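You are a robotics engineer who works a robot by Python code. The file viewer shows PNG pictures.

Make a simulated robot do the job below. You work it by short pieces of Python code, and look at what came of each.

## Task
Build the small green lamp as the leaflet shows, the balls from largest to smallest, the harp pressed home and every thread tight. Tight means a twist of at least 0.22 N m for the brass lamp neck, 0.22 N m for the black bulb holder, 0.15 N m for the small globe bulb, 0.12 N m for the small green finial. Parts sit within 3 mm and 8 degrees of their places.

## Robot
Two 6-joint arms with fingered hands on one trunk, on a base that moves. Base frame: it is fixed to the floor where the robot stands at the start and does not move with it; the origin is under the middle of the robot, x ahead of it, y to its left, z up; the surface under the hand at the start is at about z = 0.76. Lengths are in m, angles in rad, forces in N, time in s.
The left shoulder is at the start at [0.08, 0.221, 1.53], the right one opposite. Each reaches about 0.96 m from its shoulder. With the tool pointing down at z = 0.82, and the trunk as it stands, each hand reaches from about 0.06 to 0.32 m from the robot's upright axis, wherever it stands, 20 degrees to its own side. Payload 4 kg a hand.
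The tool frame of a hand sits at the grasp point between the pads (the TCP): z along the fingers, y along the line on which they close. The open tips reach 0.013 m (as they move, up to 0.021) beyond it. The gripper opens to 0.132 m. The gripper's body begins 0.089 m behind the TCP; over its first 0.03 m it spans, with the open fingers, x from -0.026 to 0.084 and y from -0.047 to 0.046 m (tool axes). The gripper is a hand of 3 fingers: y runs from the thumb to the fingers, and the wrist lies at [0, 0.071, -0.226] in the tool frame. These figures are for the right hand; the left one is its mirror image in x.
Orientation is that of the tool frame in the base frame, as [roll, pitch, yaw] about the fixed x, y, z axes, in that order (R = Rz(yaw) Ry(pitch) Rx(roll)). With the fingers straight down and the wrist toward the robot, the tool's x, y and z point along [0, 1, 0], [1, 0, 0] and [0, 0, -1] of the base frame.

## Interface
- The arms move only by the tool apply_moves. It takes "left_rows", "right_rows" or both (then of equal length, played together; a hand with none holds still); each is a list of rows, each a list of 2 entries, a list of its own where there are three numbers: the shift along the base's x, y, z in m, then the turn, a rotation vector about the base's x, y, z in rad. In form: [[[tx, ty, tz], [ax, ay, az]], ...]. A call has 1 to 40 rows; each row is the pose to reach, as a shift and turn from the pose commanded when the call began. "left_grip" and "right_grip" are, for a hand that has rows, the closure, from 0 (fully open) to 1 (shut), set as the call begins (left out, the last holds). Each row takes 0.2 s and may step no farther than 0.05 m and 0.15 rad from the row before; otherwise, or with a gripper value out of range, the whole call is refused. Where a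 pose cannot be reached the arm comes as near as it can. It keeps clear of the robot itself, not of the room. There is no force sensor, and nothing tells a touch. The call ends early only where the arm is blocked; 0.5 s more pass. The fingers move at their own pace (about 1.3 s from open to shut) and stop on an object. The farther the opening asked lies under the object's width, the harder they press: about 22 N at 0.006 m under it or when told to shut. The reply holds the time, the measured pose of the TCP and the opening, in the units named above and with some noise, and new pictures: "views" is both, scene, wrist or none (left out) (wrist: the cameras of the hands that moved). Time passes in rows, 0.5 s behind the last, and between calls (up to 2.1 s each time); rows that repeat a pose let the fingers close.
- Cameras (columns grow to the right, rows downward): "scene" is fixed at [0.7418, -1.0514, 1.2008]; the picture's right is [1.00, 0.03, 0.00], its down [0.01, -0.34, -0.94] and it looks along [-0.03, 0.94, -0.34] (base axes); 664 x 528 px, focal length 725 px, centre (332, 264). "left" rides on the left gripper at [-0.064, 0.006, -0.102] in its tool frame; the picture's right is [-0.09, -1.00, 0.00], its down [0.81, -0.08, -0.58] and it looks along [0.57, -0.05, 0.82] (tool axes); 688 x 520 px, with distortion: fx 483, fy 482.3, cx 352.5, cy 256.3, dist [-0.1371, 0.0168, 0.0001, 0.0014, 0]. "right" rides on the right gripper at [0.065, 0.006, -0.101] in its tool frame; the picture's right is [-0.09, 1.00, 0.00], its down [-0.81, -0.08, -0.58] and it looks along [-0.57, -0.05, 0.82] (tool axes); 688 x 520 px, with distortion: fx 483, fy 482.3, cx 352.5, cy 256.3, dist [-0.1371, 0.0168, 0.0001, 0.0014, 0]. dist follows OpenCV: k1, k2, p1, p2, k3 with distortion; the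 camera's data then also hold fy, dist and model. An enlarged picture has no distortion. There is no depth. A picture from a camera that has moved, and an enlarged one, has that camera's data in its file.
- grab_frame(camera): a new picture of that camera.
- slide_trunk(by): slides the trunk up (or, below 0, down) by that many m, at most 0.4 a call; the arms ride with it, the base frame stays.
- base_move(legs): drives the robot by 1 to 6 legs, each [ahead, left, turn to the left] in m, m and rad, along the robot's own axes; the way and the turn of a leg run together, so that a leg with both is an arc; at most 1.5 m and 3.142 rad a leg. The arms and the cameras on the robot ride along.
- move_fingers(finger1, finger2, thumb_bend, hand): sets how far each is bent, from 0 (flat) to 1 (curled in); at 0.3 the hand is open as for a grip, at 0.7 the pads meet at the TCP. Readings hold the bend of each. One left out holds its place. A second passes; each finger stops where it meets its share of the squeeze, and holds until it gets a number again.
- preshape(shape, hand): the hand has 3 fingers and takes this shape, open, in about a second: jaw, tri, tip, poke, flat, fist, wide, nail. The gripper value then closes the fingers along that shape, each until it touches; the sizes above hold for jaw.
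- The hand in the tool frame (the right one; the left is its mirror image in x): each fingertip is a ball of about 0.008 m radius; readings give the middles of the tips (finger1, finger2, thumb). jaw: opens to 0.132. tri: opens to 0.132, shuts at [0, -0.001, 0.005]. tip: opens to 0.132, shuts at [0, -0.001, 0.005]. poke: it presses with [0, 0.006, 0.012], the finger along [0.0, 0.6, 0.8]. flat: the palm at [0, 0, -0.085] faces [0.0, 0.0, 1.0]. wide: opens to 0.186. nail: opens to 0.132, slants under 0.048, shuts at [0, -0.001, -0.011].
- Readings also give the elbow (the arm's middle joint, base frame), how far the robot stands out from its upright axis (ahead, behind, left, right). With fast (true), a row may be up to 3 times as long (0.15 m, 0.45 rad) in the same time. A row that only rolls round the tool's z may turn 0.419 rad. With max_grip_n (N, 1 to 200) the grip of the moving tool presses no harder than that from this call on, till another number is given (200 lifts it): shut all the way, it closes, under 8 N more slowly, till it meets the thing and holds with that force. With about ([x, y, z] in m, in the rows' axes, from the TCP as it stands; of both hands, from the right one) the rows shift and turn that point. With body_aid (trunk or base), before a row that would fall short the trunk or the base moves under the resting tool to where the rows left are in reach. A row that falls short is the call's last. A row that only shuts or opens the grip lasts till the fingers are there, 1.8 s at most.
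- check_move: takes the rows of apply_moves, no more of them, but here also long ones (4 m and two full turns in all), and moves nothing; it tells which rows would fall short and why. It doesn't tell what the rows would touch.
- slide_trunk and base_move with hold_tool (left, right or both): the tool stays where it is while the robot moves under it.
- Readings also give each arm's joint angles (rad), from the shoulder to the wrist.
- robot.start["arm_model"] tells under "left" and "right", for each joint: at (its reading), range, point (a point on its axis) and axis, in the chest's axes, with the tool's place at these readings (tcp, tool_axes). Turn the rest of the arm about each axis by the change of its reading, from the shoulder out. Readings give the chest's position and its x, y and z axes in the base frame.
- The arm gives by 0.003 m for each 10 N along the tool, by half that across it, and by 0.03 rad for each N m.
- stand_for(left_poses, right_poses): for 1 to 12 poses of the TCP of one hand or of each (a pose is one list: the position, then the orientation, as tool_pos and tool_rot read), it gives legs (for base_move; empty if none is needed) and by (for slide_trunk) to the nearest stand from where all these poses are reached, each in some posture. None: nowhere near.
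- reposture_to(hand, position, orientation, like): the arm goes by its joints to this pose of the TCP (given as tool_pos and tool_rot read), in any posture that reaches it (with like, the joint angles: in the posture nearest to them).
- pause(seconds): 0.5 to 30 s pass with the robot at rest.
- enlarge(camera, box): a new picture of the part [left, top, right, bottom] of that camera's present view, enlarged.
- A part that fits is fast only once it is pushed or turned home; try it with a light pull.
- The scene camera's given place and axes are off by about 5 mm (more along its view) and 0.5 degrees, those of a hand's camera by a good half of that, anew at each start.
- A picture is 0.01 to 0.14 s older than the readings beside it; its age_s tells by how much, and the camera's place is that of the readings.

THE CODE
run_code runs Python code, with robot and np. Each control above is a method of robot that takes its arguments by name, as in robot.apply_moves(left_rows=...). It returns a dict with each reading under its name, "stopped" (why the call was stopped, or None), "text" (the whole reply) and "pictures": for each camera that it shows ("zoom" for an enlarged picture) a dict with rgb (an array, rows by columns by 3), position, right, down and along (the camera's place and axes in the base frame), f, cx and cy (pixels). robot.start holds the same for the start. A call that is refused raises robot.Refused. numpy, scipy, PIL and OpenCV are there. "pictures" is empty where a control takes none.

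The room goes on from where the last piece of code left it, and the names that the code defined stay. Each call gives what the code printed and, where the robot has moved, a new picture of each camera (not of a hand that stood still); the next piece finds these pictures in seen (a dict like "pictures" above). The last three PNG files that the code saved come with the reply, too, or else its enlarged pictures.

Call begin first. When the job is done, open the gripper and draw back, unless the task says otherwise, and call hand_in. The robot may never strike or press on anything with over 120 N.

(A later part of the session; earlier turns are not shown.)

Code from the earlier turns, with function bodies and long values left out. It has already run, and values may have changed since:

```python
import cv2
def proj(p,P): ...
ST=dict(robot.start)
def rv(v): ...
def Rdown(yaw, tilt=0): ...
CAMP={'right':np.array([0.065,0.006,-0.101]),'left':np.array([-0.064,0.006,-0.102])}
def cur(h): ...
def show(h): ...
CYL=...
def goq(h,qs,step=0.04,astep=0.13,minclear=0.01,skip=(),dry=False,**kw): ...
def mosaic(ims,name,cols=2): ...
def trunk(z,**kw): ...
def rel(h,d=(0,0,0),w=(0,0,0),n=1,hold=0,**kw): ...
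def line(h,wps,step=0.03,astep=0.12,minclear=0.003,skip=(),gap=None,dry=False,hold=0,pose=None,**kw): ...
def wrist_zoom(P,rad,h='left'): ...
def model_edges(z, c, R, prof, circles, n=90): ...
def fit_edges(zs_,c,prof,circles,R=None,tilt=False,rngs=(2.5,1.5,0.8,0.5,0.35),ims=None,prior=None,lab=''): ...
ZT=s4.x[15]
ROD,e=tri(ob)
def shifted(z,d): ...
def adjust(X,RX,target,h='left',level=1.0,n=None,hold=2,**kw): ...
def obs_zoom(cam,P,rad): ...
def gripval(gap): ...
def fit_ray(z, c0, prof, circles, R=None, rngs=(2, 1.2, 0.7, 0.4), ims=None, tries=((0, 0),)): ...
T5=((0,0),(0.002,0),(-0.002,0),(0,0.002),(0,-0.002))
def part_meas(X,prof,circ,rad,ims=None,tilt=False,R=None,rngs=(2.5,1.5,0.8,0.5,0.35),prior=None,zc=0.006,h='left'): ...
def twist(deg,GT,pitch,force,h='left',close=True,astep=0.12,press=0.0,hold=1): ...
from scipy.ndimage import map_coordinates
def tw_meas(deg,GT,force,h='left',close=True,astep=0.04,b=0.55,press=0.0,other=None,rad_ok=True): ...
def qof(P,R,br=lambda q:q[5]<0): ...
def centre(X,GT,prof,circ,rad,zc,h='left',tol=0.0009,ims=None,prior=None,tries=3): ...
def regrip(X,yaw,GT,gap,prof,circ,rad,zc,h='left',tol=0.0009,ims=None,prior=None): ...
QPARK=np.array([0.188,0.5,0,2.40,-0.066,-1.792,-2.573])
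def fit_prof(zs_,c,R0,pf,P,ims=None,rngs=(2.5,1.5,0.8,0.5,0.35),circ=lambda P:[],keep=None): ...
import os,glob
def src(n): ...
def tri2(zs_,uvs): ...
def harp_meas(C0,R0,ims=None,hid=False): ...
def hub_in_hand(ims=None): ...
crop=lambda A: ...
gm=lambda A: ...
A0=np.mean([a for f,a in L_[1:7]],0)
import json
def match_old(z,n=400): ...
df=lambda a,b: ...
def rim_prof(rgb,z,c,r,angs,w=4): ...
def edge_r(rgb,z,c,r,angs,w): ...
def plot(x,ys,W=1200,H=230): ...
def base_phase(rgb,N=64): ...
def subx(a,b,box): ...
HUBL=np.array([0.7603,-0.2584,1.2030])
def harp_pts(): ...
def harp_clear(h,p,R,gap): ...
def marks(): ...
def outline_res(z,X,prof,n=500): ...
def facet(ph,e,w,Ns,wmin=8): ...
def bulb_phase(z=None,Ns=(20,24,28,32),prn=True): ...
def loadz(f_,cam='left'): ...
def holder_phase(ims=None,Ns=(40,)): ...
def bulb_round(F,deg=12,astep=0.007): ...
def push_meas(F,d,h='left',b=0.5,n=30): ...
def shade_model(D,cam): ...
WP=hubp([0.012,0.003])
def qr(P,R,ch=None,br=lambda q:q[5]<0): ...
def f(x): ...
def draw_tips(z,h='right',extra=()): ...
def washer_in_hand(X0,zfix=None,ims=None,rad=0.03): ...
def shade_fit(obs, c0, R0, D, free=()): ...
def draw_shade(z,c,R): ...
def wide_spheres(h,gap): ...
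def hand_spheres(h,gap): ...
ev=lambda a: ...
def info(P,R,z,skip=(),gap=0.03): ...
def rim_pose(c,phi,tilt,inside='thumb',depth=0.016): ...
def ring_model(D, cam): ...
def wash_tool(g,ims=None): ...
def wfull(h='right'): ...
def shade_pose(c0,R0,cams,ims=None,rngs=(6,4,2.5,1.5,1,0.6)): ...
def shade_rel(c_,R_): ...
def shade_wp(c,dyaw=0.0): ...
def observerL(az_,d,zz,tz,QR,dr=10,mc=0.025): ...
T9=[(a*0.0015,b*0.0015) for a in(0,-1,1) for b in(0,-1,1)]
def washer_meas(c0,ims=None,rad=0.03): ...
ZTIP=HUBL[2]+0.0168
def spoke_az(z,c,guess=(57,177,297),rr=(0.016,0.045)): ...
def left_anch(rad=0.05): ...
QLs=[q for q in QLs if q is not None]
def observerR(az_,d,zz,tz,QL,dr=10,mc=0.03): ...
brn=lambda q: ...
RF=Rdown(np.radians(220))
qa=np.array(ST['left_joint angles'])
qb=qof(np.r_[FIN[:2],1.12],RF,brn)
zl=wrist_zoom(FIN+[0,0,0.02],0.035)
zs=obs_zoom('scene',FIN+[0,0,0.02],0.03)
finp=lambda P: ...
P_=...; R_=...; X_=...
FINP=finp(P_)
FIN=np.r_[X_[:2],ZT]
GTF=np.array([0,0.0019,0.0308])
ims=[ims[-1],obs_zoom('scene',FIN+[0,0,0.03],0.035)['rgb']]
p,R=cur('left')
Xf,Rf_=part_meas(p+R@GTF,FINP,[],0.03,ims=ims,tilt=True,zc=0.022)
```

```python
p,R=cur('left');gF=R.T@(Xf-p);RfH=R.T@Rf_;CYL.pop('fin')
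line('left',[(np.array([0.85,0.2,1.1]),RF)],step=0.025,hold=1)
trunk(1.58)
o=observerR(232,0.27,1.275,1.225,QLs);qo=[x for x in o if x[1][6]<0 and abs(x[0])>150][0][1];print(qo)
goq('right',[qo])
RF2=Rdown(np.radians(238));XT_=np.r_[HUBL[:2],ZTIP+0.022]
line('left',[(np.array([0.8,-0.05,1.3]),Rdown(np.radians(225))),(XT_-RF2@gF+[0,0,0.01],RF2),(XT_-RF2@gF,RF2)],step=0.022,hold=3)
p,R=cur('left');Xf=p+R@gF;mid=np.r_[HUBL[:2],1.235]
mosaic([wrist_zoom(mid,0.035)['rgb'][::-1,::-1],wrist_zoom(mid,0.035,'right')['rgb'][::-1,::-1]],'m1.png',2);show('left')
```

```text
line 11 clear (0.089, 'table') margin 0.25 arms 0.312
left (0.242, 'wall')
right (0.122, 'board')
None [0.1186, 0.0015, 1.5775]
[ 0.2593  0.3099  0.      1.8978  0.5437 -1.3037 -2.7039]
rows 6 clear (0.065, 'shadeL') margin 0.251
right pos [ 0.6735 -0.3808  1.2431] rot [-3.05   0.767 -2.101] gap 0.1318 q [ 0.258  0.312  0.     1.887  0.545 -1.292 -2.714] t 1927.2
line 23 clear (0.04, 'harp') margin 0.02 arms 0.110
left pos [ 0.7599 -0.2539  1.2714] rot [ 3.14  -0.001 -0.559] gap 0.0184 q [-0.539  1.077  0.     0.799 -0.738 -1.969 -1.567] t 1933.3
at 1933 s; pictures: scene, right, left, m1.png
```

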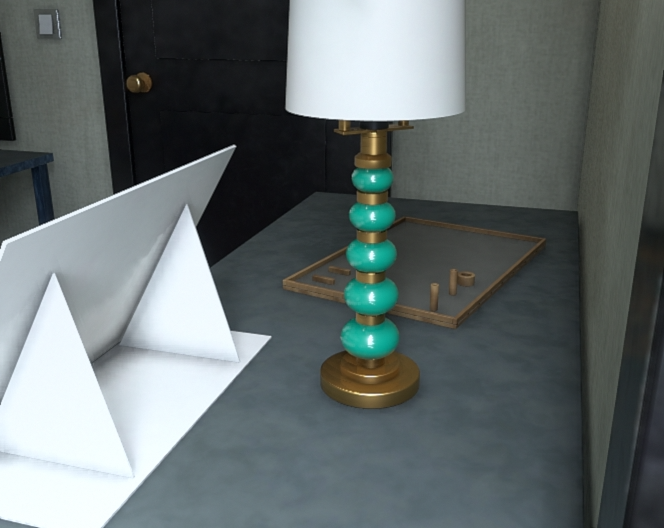

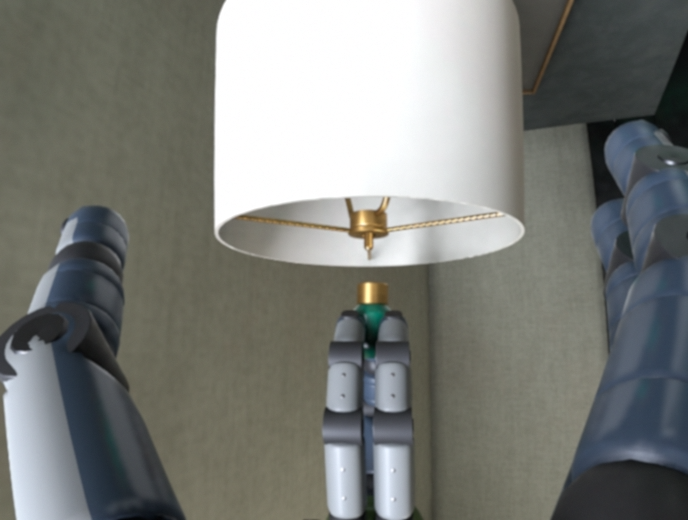

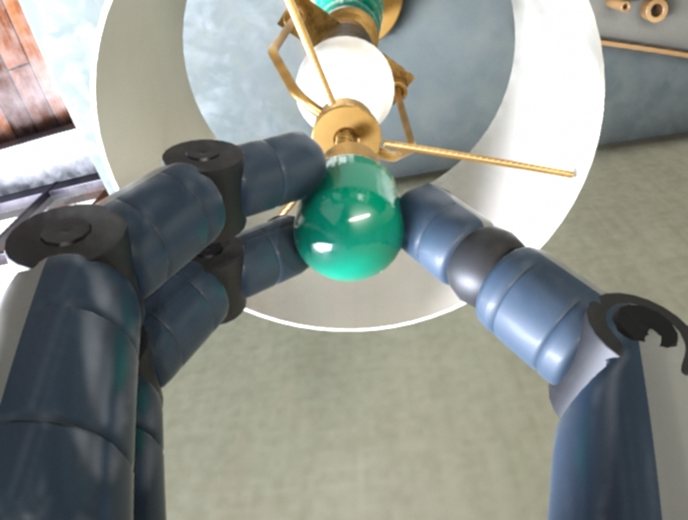

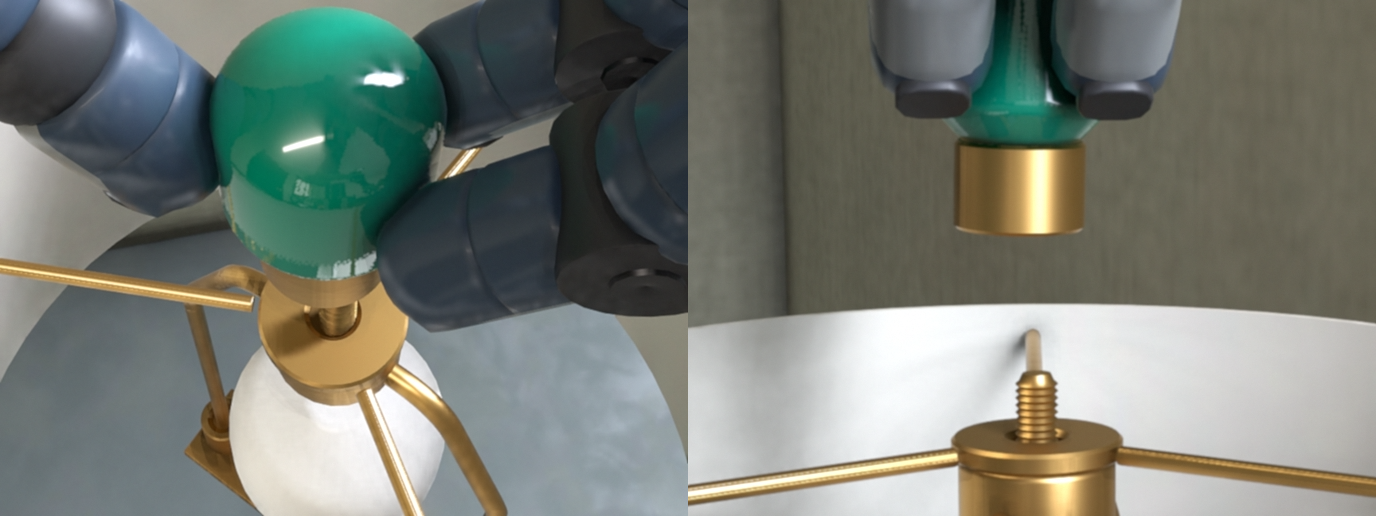

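```python
CW=np.array([HUBL[0]+0.00048,HUBL[1]+0.00066,HUBL[2]+0.006]);ZWT=CW[2]+0.0015
FOOT=[(0.0086,0),(0.009,0.0004),(0.009,0.0112),(0.0086,0.0116)]
def fin_meas(c0,R0=None,ims=None,rad=0.032,left=True):
    R0=np.eye(3) if R0 is None else R0;mid=np.r_[HUBL[:2],(c0[2]+0.02+CW[2])/2];A=[];b=[];zz=[]
    for h in(('left','right') if left else ('right',)):
        z=wrist_zoom(mid,rad if h=='left' else 0.025,h);xa,g=fit_ray(z,CW,WP,[(0.0114,0.0015)],tries=T9);z=shifted(z,CW-xa);zz.append(z)
        x,g2=fit_ray(z,c0,FINP if h=='left' else FOOT,[],R=R0,tries=T9);print(h,((xa-CW)*1000).round(1),g,g2,end='; ')
        d=x-z['position'];d/=np.linalg.norm(d);M=np.eye(3)-np.outer(d,d);A.append(M);b.append(M@x)
    if left:
        A=np.vstack(A);b=np.concatenate(b);c=np.linalg.lstsq(A,b,rcond=None)[0];res=np.abs(A@c-b).max()
    else:
        t=((HUBL[:2]-x[:2])@d[:2])/(d[:2]@d[:2]);c=x+t*d;res=0
    print('\nfinial foot: off axis',((c-HUBL)[:2]*1000).round(2),'over stud tip %.2f over washer %.2f resid %.2f'%((c[2]-ZTIP)*1000,(c[2]-ZWT)*1000,res*1000))
    if ims is not None:
        for z in zz:
            im=z['rgb'].copy()
            for X,Rr,pr,ci,col in((CW,np.eye(3),WP,[(0.0114,0.0015)],(255,0,0)),(c,R0,FINP if (left and z is zz[0]) else FOOT,[],(0,0,255))):
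                for u in proj(z,X+model_edges(z,X,Rr,pr,ci)[0]@Rr.T): cv2.circle(im,(int(u[0]),int(u[1])),1,col,-1)
            ims.append(im[::-1,::-1])
    return c,zz
def fin_lean(c,zz):
    # lean across each camera's line of sight
    out=[]
    for z,pr in zip(zz,(FINP,FOOT)):
        X,Rr,inl=fit_edges(z,c,pr,[],tilt=True,rngs=(0.8,0.5,0.35),prior=[300]*3);d=c-z['position'];n=np.cross(d,[0,0,1.]);n/=np.linalg.norm(n);out.append((n[:2],Rr[:,2]@n))
    l=np.linalg.solve(np.array([o[0] for o in out]),[o[1] for o in out]);print('lean deg',np.degrees(l).round(1));return rv([-l[1],l[0],0])
ims=[];cf,zz=fin_meas(Xf,R@RfH,ims);Rf_=fin_lean(cf,zz);print((R@RfH)[:,2])
mosaic(ims,'m1.png',2)
```

```text
left [0.6 0.1 0.3] 0.52 0.64; right [ 0.4 -0.5 -0.7] 0.46 0.86; 
finial foot: off axis [-1.09  2.68] over stud tip 19.79 over washer 29.09 resid 0.04
lean deg [ 0.4 -0.3]
[ 0.0168 -0.0118  0.9998]
at 1933 s; pictures: m1.png
```

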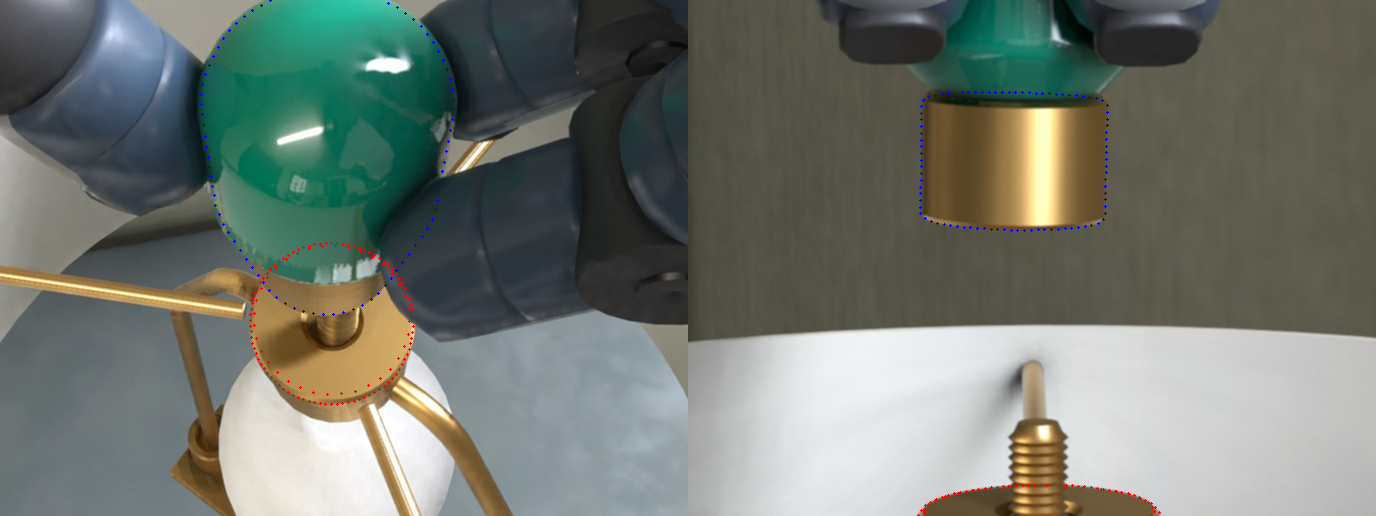

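```python
s_=src('fin_meas').replace("z=wrist_zoom(mid,rad if h=='left' else 0.025,h)","z=wrist_zoom(mid-[0,0,0 if h=='left' else 0.007],rad if h=='left' else 0.022,h)");exec(s_)
def fin_to(cf,Rf_,dz,gain=0.8,level=0.7,n=None):
    p,R=cur('left');tg=cf+np.r_[(HUBL[:2]-cf[:2])*gain,ZTIP+dz-cf[2]];adjust(cf,Rf_,tg,level=level,hold=3,n=n)
    p2,R2=cur('left');return tg,R2@R.T@Rf_
cf,Rf_=fin_to(cf,Rf_,0.005,gain=1.0)
cf,zz=fin_meas(cf,Rf_);Rf_=fin_lean(cf,zz)
for k in range(3):
    cf,Rf_=fin_to(cf,Rf_,0.0015,level=0.5 if k==0 else 0)
    ims=[];cf,zz=fin_meas(cf,Rf_,ims)
    if np.linalg.norm(cf[:2]-HUBL[:2])<0.0007: break
Rf_=fin_lean(cf,zz)
mosaic(ims,'m1.png',2)
```

```text
left [ 0.1 -1.3  0.5] 0.51 0.66; right [ 0.2 -0.4 -0.7] 0.9 0.78; 
finial foot: off axis [ 1.4  -0.82] over stud tip 5.50 over washer 14.80 resid 0.09
lean deg [ 0.6 -1. ]
left [ 0.6 -0.2  0.5] 0.62 0.72; right [ 0.3 -0.4 -0.8] 0.92 0.78; 
finial foot: off axis [ 0.07 -0.44] over stud tip 1.35 over washer 10.65 resid 0.05
lean deg [-0.3  0.5]
at 1935 s; pictures: scene, left, m1.png
```

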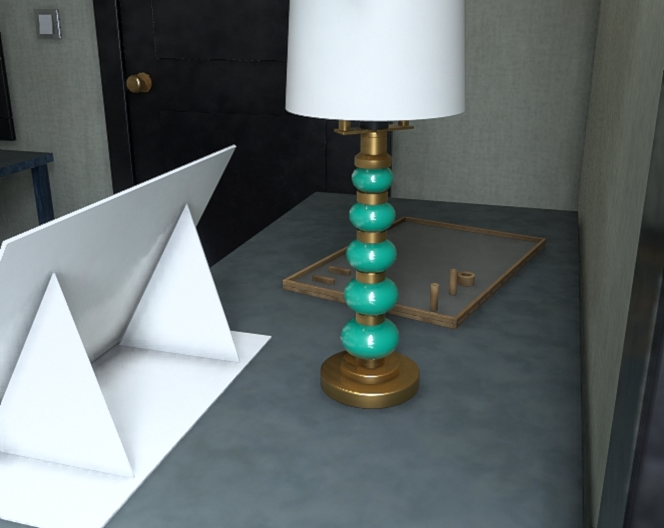

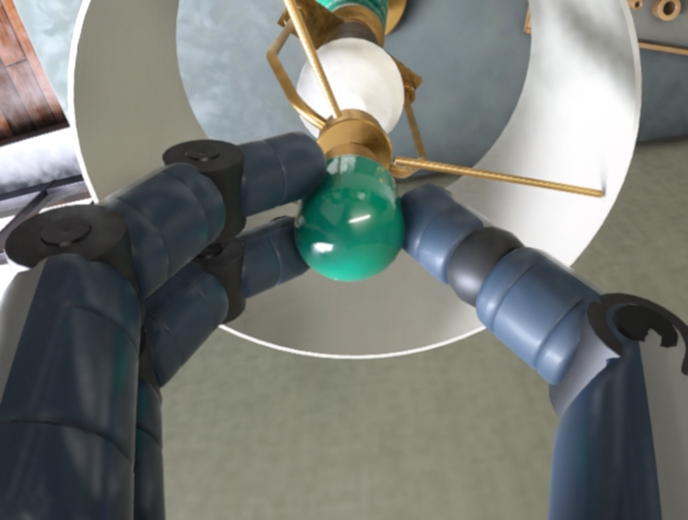

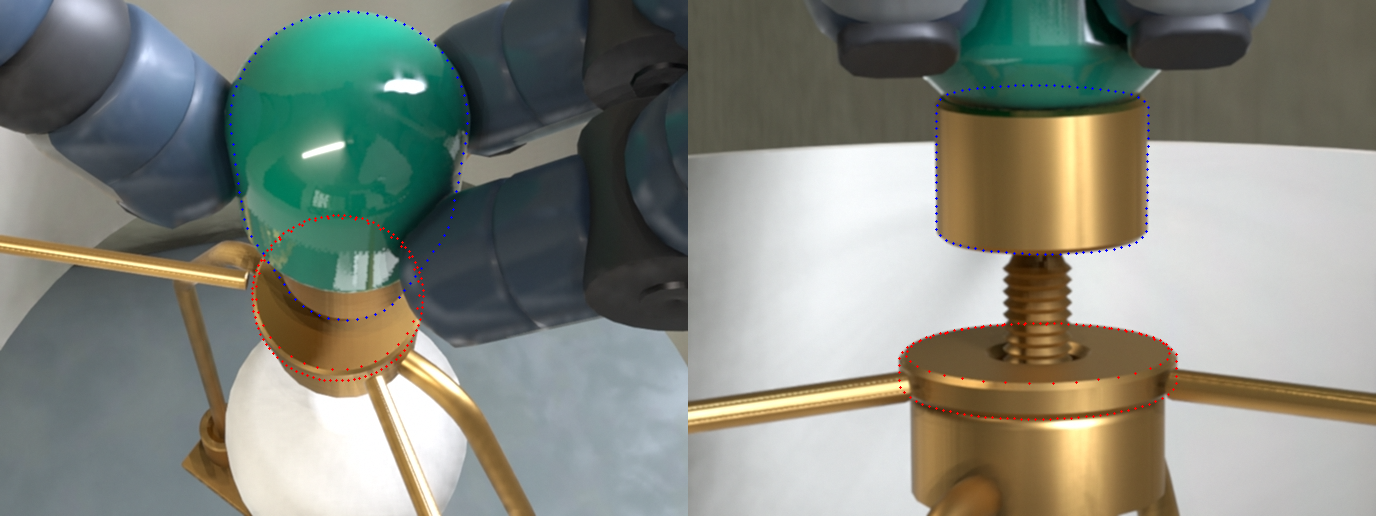

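```python
cmdz=cf[2];Rf_=np.eye(3)
for k in range(6):
    d=np.r_[(HUBL[:2]-cf[:2])*0.4,-0.0015];rel('left',d,n=2,hold=2);cmdz-=0.0015
    ims=[];cf,zz=fin_meas(cf+d*[1,1,0.6],Rf_,ims);print('   lag %.2f'%((cf[2]-cmdz)*1000))
    if cf[2]-cmdz>0.0012: break
fin_lean(cf,zz)
mosaic(ims,'m1.png',2)
```

```text
left [-0.   0.2 -0.1] 0.6 0.8; right [ 0.3 -0.4 -0.7] 0.88 0.78; 
finial foot: off axis [ 0.75 -0.81] over stud tip 0.09 over washer 9.39 resid 0.05
   lag 0.24
left [ 0.1 -1.2  0.5] 0.57 0.74; right [ 0.3 -0.4 -0.8] 0.9 0.74; 
finial foot: off axis [0.74 0.16] over stud tip -0.22 over washer 9.08 resid 0.06
   lag 1.43
lean deg [-0.3  0.5]
at 1937 s; pictures: scene, m1.png
```

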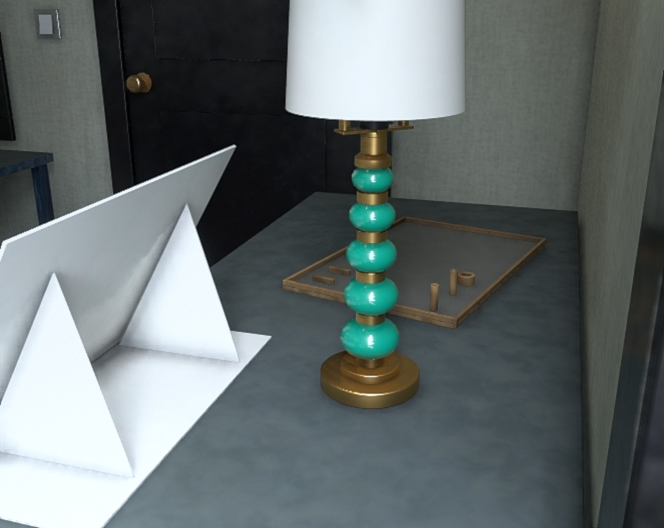

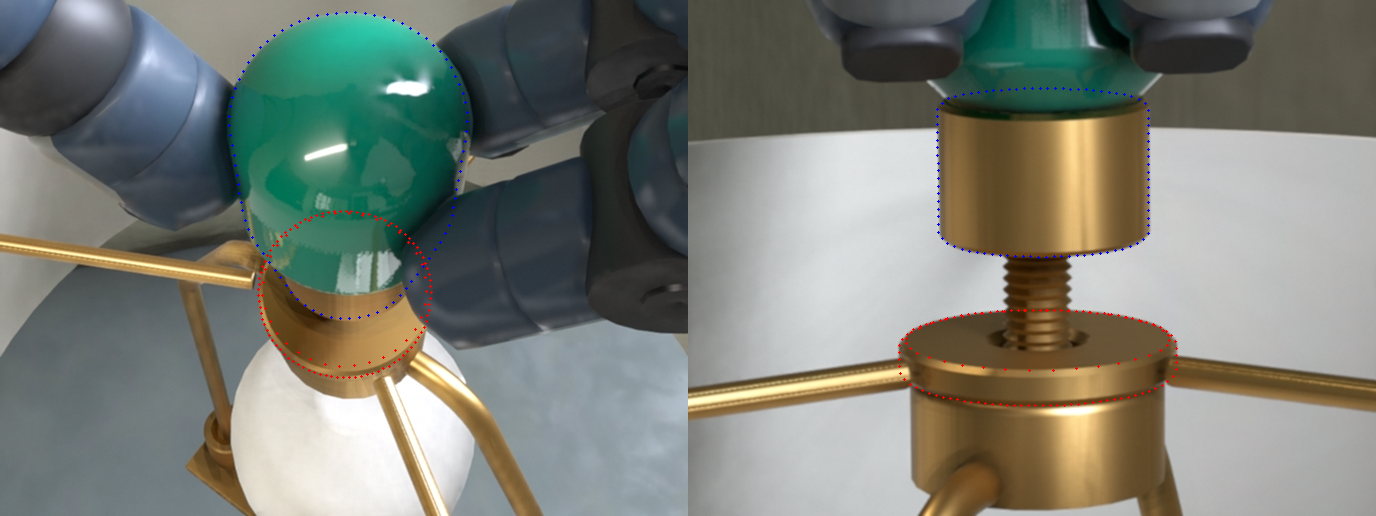

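```python
for k in range(3):
    d=np.r_[(HUBL[:2]-cf[:2])*0.9,0];rel('left',d,n=2,hold=2)
    ims=[];cf,zz=fin_meas(cf+d,Rf_,ims);print('   lag %.2f'%((cf[2]-cmdz)*1000),cur('left')[0])
    if cf[2]-cmdz<0.0006: break
mosaic(ims,'m1.png',2)
```

```text
left [ 0.2 -0.6  0.3] 0.48 0.77; right [ 0.3 -0.4 -0.8] 0.9 0.74; 
finial foot: off axis [-0.14 -0.75] over stud tip -1.08 over washer 8.22 resid 0.40
   lag 0.57 [ 0.76   -0.258   1.2509]
at 1938 s; pictures: scene, m1.png
```

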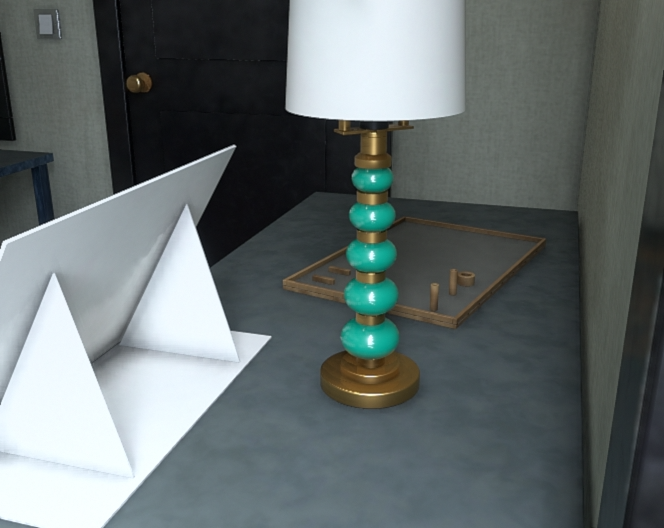

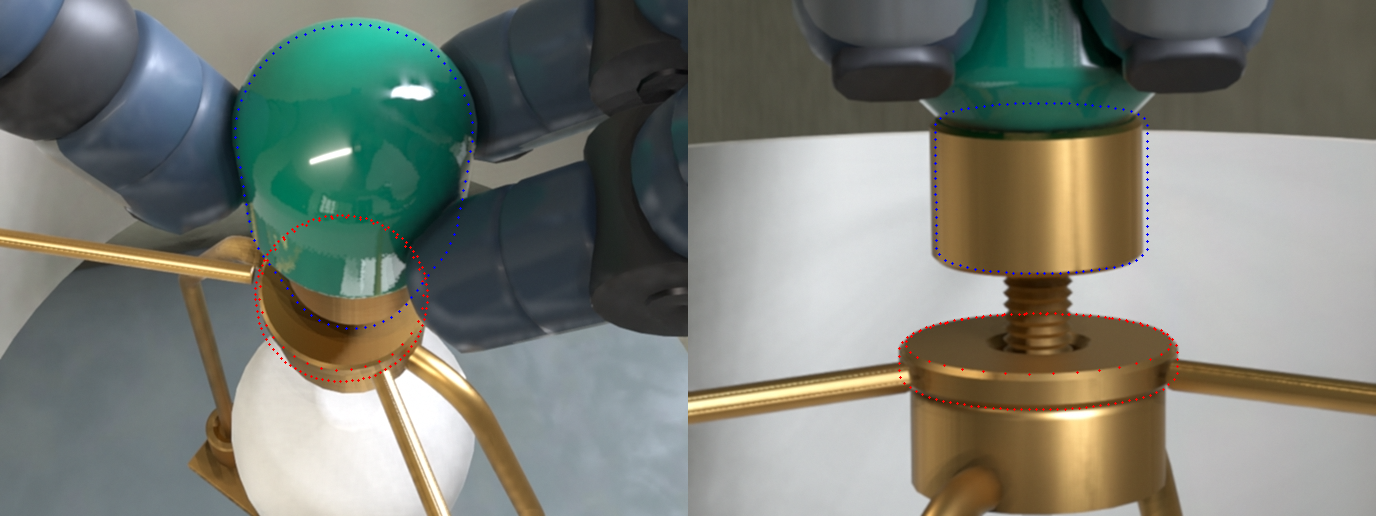

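```python
cf=np.r_[HUBL[:2],cf[2]]
for k in range(6):
    rel('left',[0,0,-0.001],n=2,hold=2);cmdz-=0.001
    ims=[];cf,zz=fin_meas(cf-[0,0,0.0005],Rf_,ims,left=False);print('   lag %.2f'%((cf[2]-cmdz)*1000),cur('left')[0])
    if cf[2]-cmdz>0.0017: break
ims.append(wrist_zoom(cf+[0,0,0.012],0.03)['rgb'][::-1,::-1])
mosaic(ims,'m1.png',2)
```

```text
right [ 0.3 -0.4 -0.7] 0.87 0.72; 
finial foot: off axis [-0.1   0.08] over stud tip -1.51 over washer 7.79 resid 0.00
   lag 1.14 [ 0.76   -0.2579  1.2508]
right [ 0.3 -0.4 -0.7] 0.89 0.74; 
finial foot: off axis [ 0.19 -0.14] over stud tip -2.68 over washer 6.62 resid 0.00
   lag 0.97 [ 0.7602 -0.2579  1.2481]
right [ 0.3 -0.4 -0.7] 0.86 0.74; 
finial foot: off axis [-0.06  0.05] over stud tip -3.90 over washer 5.40 resid 0.00
   lag 0.75 [ 0.7584 -0.2579  1.2475]
right [ 0.1 -0.3 -0.7] 0.71 0.72; 
finial foot: off axis [-0.08  0.05] over stud tip -6.21 over washer 3.09 resid 0.00
   lag -0.57 [ 0.7596 -0.2564  1.2454]
right [ 0.2 -0.4 -0.8] 0.7 0.72; 
finial foot: off axis [-0.06  0.04] over stud tip -6.23 over washer 3.07 resid 0.00
   lag 0.42 [ 0.7597 -0.2565  1.2453]
right [ 0.1 -0.3 -0.8] 0.68 0.72; 
finial foot: off axis [-0.08  0.06] over stud tip -6.25 over washer 3.05 resid 0.00
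   lag 1.40 [ 0.7594 -0.2566  1.245 ]
at 1944 s; pictures: scene, left, m1.png
```

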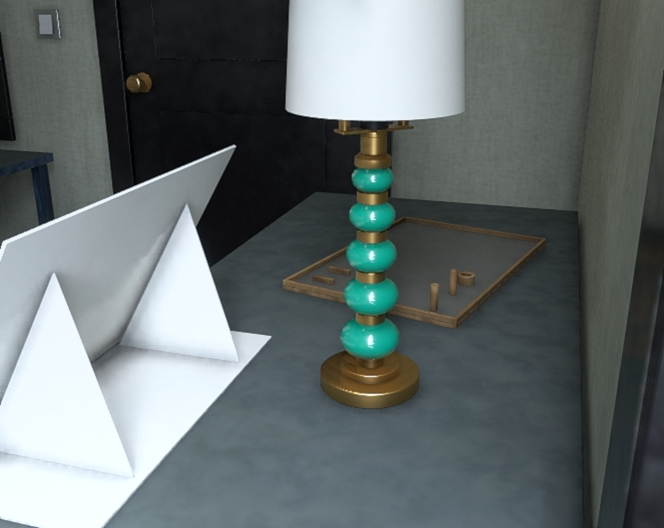

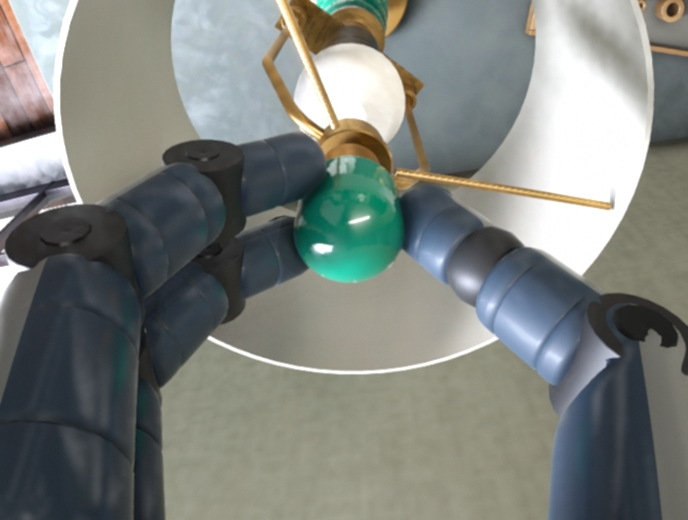

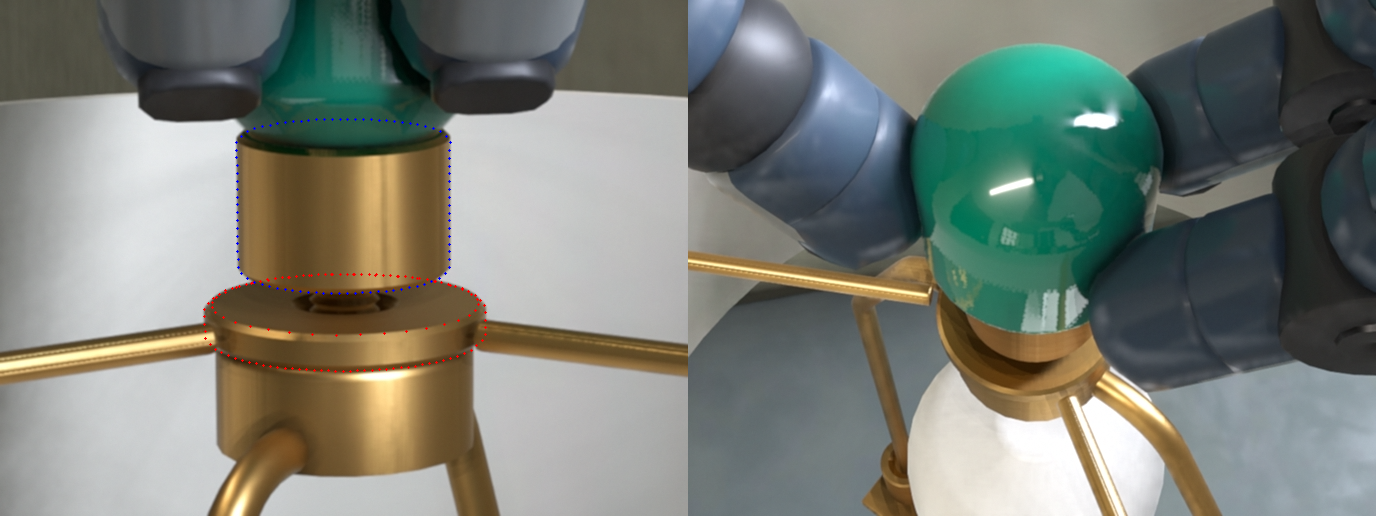

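```python
p,R=cur('left');gF=R.T@(cf-p);print(gF*1000)
twist(82,gF,0.001,6,close=False,astep=0.08);print()
ims=[];cf,zz=fin_meas(cf,Rf_,ims,left=False)
rel('left',[0,0,0.003],n=3,hold=2)
cf,zz=fin_meas(cf,Rf_,ims,left=False);print(cur('left')[0])
rel('left',[0,0,-0.0015],n=2,hold=1)
mosaic(ims,'m1.png',2);show('left')
```

```text
[ 1.2422  0.9949 31.4698]
lag 0.0001 gap 0.0187 
right [ 0.  -0.2 -0.8] 0.7 0.78; 
finial foot: off axis [-0.07  0.05] over stud tip -6.48 over washer 2.82 resid 0.00
right [ 0.1 -0.3 -0.7] 0.69 0.69; 
finial foot: off axis [-0.05  0.04] over stud tip -6.15 over washer 3.15 resid 0.00
[ 0.7609 -0.2571  1.2464]
left pos [ 0.7609 -0.2572  1.2461] rot [ 3.136 -0.021 -1.986] gap 0.0186 q [-0.466  0.78   0.     1.307 -0.197 -1.417 -2.838] t 1949.7
at 1950 s; pictures: scene, left, m1.png
```

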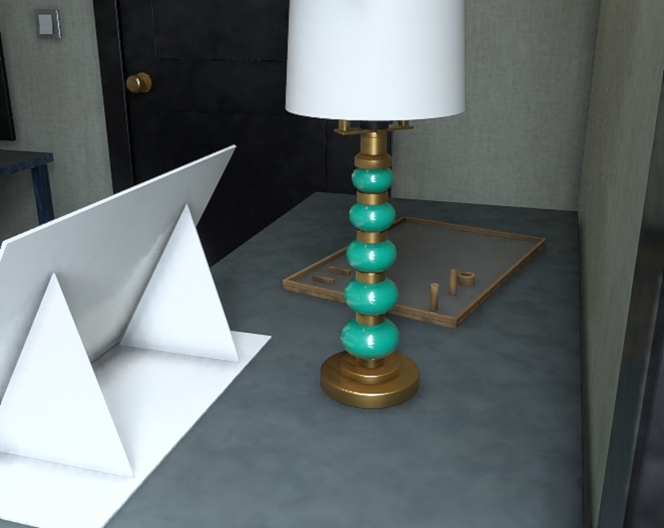

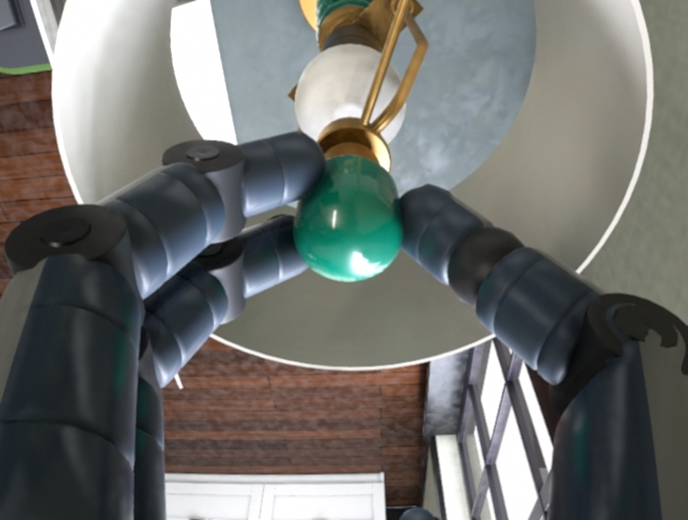

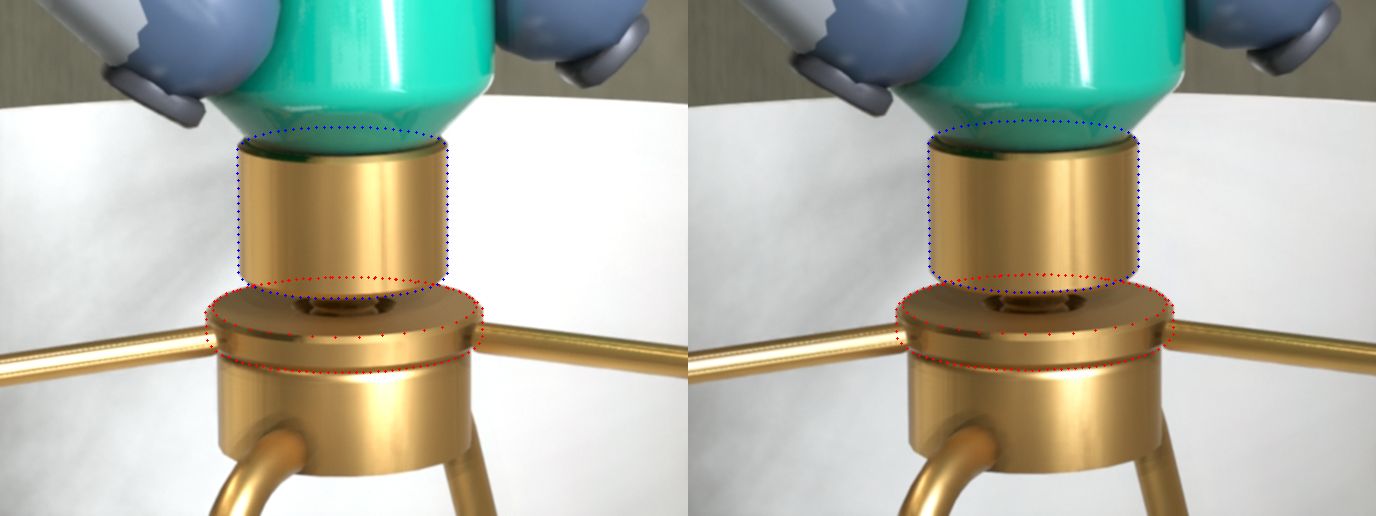

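```python
zf=ZWT+0.00282
def fin_z(z0,ims=None):
    z=wrist_zoom(np.r_[HUBL[:2],ZWT+0.004],0.018,'right');xa,g=fit_ray(z,CW,WP,[(0.0114,0.0015)],tries=T9);z=shifted(z,CW-xa)
    x,g2=fit_ray(z,np.r_[HUBL[:2],z0],FOOT,[],rngs=(0.6,0.4,0.3),ims=ims);d=x-z['position'];t=((HUBL[:2]-x[:2])@d[:2])/(d[:2]@d[:2]);c=x+t*d
    print('gap %.2f (%.2f %.2f) anchor'%((c[2]-ZWT)*1000,g,g2),((xa-CW)*1000).round(1));return c[2]
for k in range(5):
    regrip(np.r_[HUBL[:2],zf],238,GTF,0.042,FINP,[],0.03,0.022,prior=[10,10,1000])
    twist(83,GTF,0.001,5)
    ims=[];zf=fin_z(zf-0.00023,ims)
mosaic(ims,'m1.png',1)
```

```text
grip off [-0.   0.4 -0.4] [0.92] 2 lag -0.0014 gap 0.0181 gap 2.59 (0.66 0.78) anchor [ 0.  -0.2 -0.8]
grip off [ 0.2 -0.6  0.8] [0.94] 1 lag 0.0047 gap 0.0165 gap 2.35 (0.65 0.79) anchor [ 0.2 -0.4 -0.8]
grip off [ 0.1  0.3 -0.6] [0.94] 0 lag 0.0006 gap 0.0155 gap 2.14 (0.63 0.79) anchor [ 0.3 -0.4 -0.8]
grip off [-0.7  0.4 -1.1] [0.92] 0 lag 0.0016 gap 0.0198 gap 1.92 (0.63 0.79) anchor [ 0.5 -0.5 -0.7]
grip off [-0.1 -0.1  0.6] [0.92] 1 lag 0.0036 gap 0.0170 gap 1.68 (0.62 0.79) anchor [ 0.3 -0.5 -0.9]
at 1997 s; pictures: scene, m1.png
```

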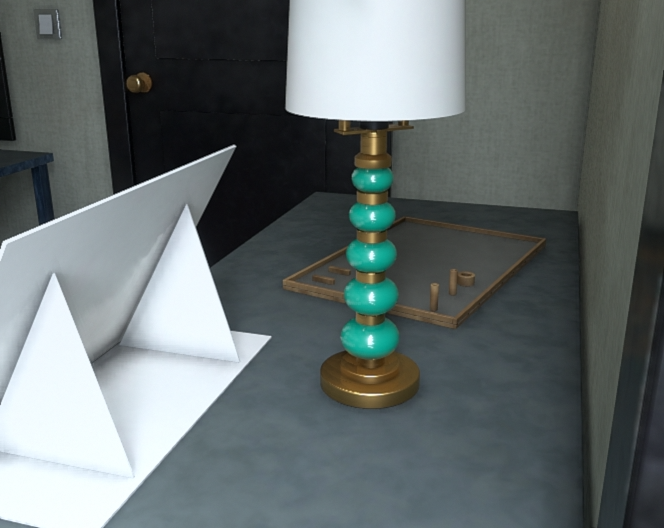

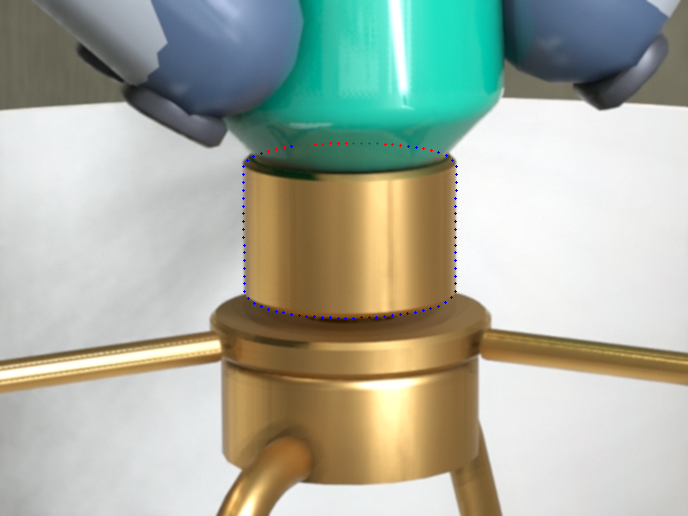

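```python
def spokes_R():
    z=wrist_zoom(CW,0.06,'right');x,g=fit_ray(z,CW,WP,[(0.0114,0.0015)],tries=T9);s=spoke_az(shifted(z,CW-x),CW,guess=(175,295),rr=(0.02,0.06));print('   spokes',s);return s
def spokes_L():
    z=wrist_zoom(CW,0.08);p,R=cur('left');s=spoke_az(z,CW,guess=(55,175,295),rr=(0.03,0.06));print('   spokes L',s);return s
spokes_R();spokes_L()
for k in range(5):
    regrip(np.r_[HUBL[:2],zf],238,GTF,0.042,FINP,[],0.03,0.022,prior=[10,10,1000])
    twist(83,GTF,0.001,5)
    ims=[];z0=zf;zf=fin_z(zf-0.00023,ims);s=spokes_R()
    if z0-zf<0.00012: break
mosaic(ims,'m1.png',1)
```

```text
spokes [174.2, 296.5]
   spokes L [54.3, 155.0, 313.2]
grip off [-0.5 -0.2  0.2] [0.91] 0 lag -0.0044 gap 0.0184 gap 1.51 (0.62 0.73) anchor [ 0.3 -0.4 -0.8]
   spokes [174.4, 296.4]
grip off [-0.5 -0.3  0.2] [0.92] 0 lag -0.0004 gap 0.0176 gap 1.57 (0.63 0.79) anchor [ 0.3 -0.4 -0.7]
   spokes [174.3, 296.6]
at 2014 s; pictures: scene, m1.png
```

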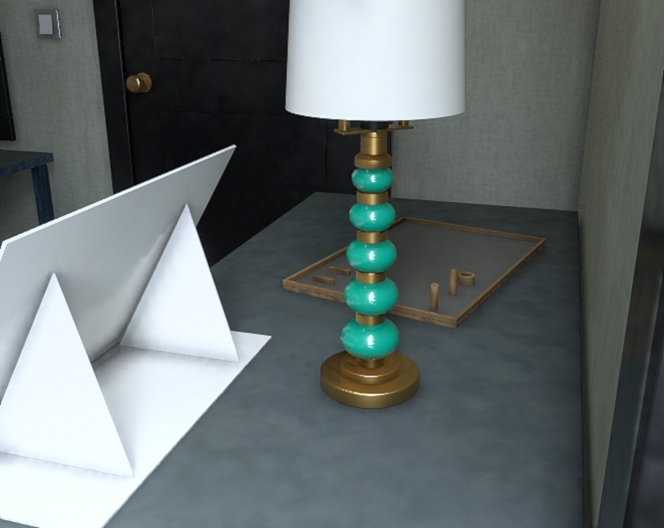

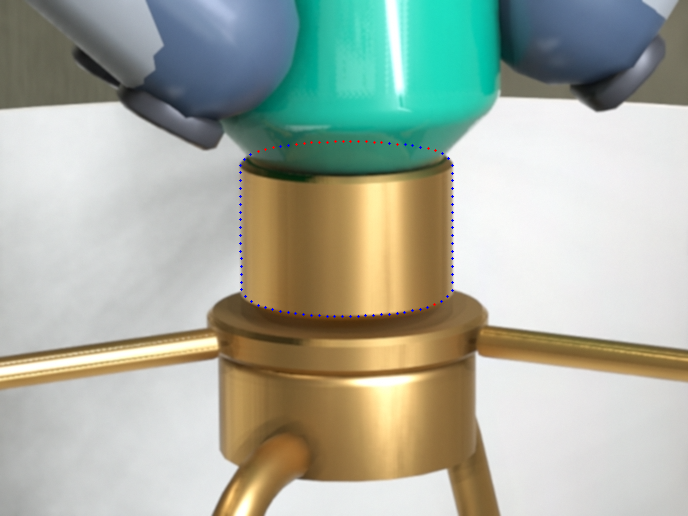

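```python
def fin_edge(z=None,ims=None):
    if z is None: z=wrist_zoom(np.r_[HUBL[:2],ZWT+0.004],0.018,'right')
    xa,g=fit_ray(z,CW,WP,[(0.0114,0.0015)],tries=T5);z=shifted(z,CW-xa);a=cv2.GaussianBlur(z['rgb'].astype(np.float32),(0,0),1.0);y=(a[...,0]-a[...,1])/(a.sum(2)+30)
    caz=np.degrees(np.arctan2(*(z['position']-CW)[1::-1]));hs=np.arange(0.008,0.0165,0.00002);o=[]
    for t in np.arange(0,41,4):
        uv=proj(z,np.r_[HUBL[:2],ZWT]+ev(caz+t)*0.0086+np.outer(hs,[0,0,1]))-0.5;s=map_coordinates(y,[uv[:,1],uv[:,0]],order=1);mid=(np.percentile(s,10)+np.percentile(s,90))/2;o.append(hs[np.argmax(s<mid)])
    e=float(np.median(o));print('edge %.2f'%(e*1000),end=' ')
    if ims is not None: ims.append(z['rgb'][::-1,::-1])
    return e
e0=fin_edge();print()
fs=sorted(glob.glob('pics/*_zoom.png'),key=lambda s:int(os.path.basename(s).split('_')[0]))
for f_ in fs[-40:]:
    j=json.load(open(f_[:-4]+'.json'))
    if np.linalg.norm(np.array(j['position'])-(cur('right')[0]+cur('right')[1]@CAMP['right']))<0.01 and j['f']>2700: fin_edge(loadz(f_,'right'))
```

```text
edge 13.54 
edge 8.00 edge 8.00 edge 8.00 edge 8.90 edge 9.52 edge 9.84 edge 8.30 edge 14.96 edge 14.90 edge 14.76 edge 15.16 edge 15.14 edge 14.92 edge 14.68 edge 14.44 edge 14.24 edge 14.00 edge 13.78 edge 13.58 edge 13.56
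at 2014 s; pictures: 3947_zoom.png
```

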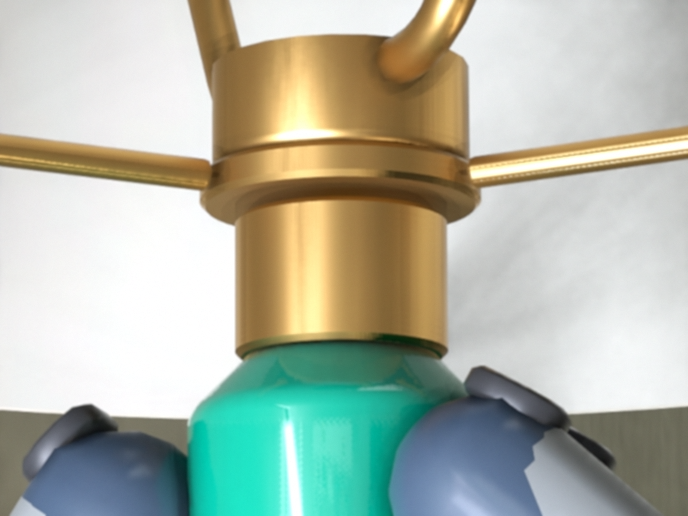

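```python
EO=0.01232;zf=ZWT+e0-EO
for k in range(5):
    regrip(np.r_[HUBL[:2],zf],238,GTF,0.042,FINP,[],0.03,0.022,prior=[10,10,1000])
    twist(83,GTF,0.001,5)
    ims=[];z0=zf;zf=ZWT+fin_edge(ims=ims)-EO;print('gap %.2f'%((zf-ZWT)*1000));s=spokes_R()
    if z0-zf<0.00015 or abs(s[0]-174.3)>1.5: break
mosaic(ims,'m1.png',1)
```

```text
grip off [-0.5 -0.6 -0.4] [0.93] 1 lag 0.0116 gap 0.0158 edge 13.32 gap 1.00
   spokes [174.6, 296.4]
grip off [ 0.2 -0.8 -0.4] [0.92] 0 lag 0.0026 gap 0.0155 edge 13.10 gap 0.78
   spokes [174.9, 296.2]
grip off [ 0.5 -0.2 -0.5] [0.93] 2 lag 0.0016 gap 0.0170 edge 12.88 gap 0.56
   spokes [174.3, 296.3]
grip off [ 0.4 -0.1 -0.8] [0.92] 1 lag 0.0056 gap 0.0177 edge 12.64 gap 0.32
   spokes [174.6, 296.5]
grip off [-0.6 -0.6  0.2] [0.89] 1 lag 0.0016 gap 0.0159 edge 12.42 gap 0.10
   spokes [174.9, 296.8]
at 2061 s; pictures: scene, m1.png
```

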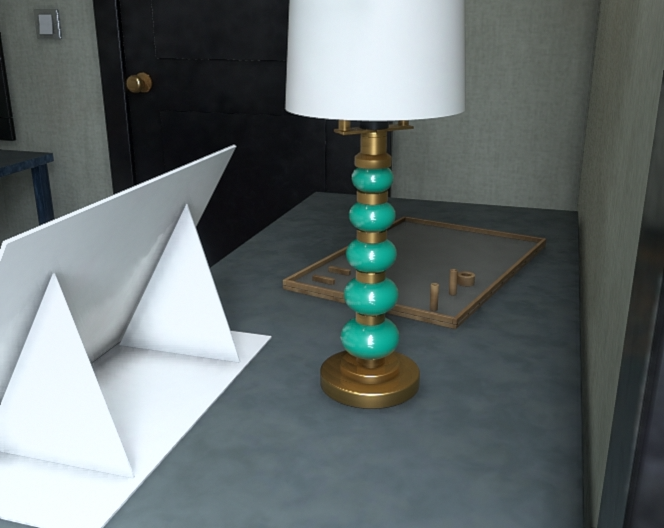

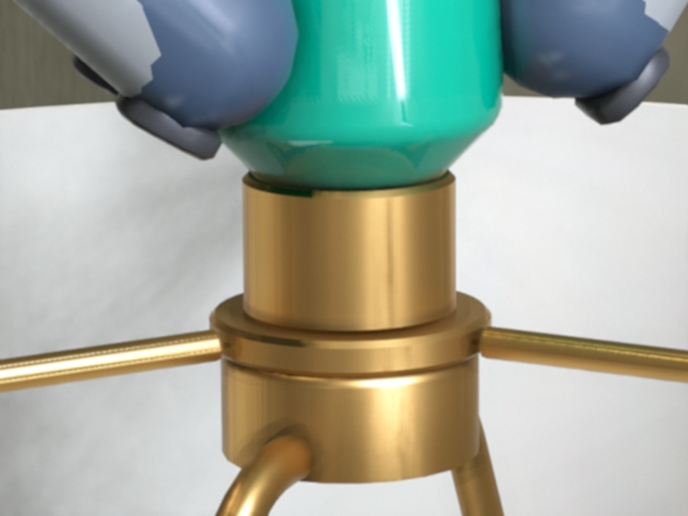

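```python
def sad_img(): return np.mean([obs_zoom('scene',np.r_[ROD[:2],1.137],0.073)['rgb'].astype(float) for i in range(2)],0)
A2=sad_img()
def sad_marks():
    a=sad_img();print('   rib %.2f'%subx(A0,a,(333,489,343,502)),'slB %.2f'%subx(A0,a,(190,470,245,482)),'slA %.2f'%subx(A0,a,(410,460,464,466)))
sad_marks()
def fin_round(deg,F,astep,yaw=215):
    global zf
    regrip(np.r_[HUBL[:2],zf],yaw,GTF,0.042,FINP,[],0.03,0.022,prior=[10,10,1000],tol=0.0007);print()
    T=tw_meas(deg,GTF,F,astep=astep,b=0.58);ims=[];z0=zf;zf=ZWT+np.mean([fin_edge(ims=ims) for i in range(2)])-EO;print('gap %.2f'%((zf-ZWT)*1000));s=spokes_R();sad_marks();return T,s,z0-zf,ims
for k in range(4):
    T,s,dz,ims=fin_round(25,6,0.02)
    if dz<0.00002 or abs(s[0]-174.5)>1.5 or T>0.15: break
mosaic([ims[0],A2.astype(np.uint8)],'m1.png',2)
```

```text
rib -0.36 slB -1.38 slA -0.54
grip off [-0.7 -0.3  0.8] [0.9] 2 
spring [-0.0007 -0.0005 -0.0017] later [ 0.      0.0001 -0.0006] -> 0.06 / 0.02 Nm gap 0.0148
edge 12.38 edge 12.38 gap 0.06
   spokes [173.7, 295.1]
   rib -0.34 slB -1.60 slA -0.74
grip off [-0.4  0.6 -0.6] [0.92] 0 
spring [-0.0001 -0.0004 -0.0029] later [ 0.0002 -0.0002 -0.0017] -> 0.10 / 0.06 Nm gap 0.0173
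edge 12.36 edge 12.36 gap 0.04
   spokes [173.3, 294.6]
   rib 3.48 slB -1.70 slA -0.56
at 2086 s; pictures: scene, left, m1.png
```

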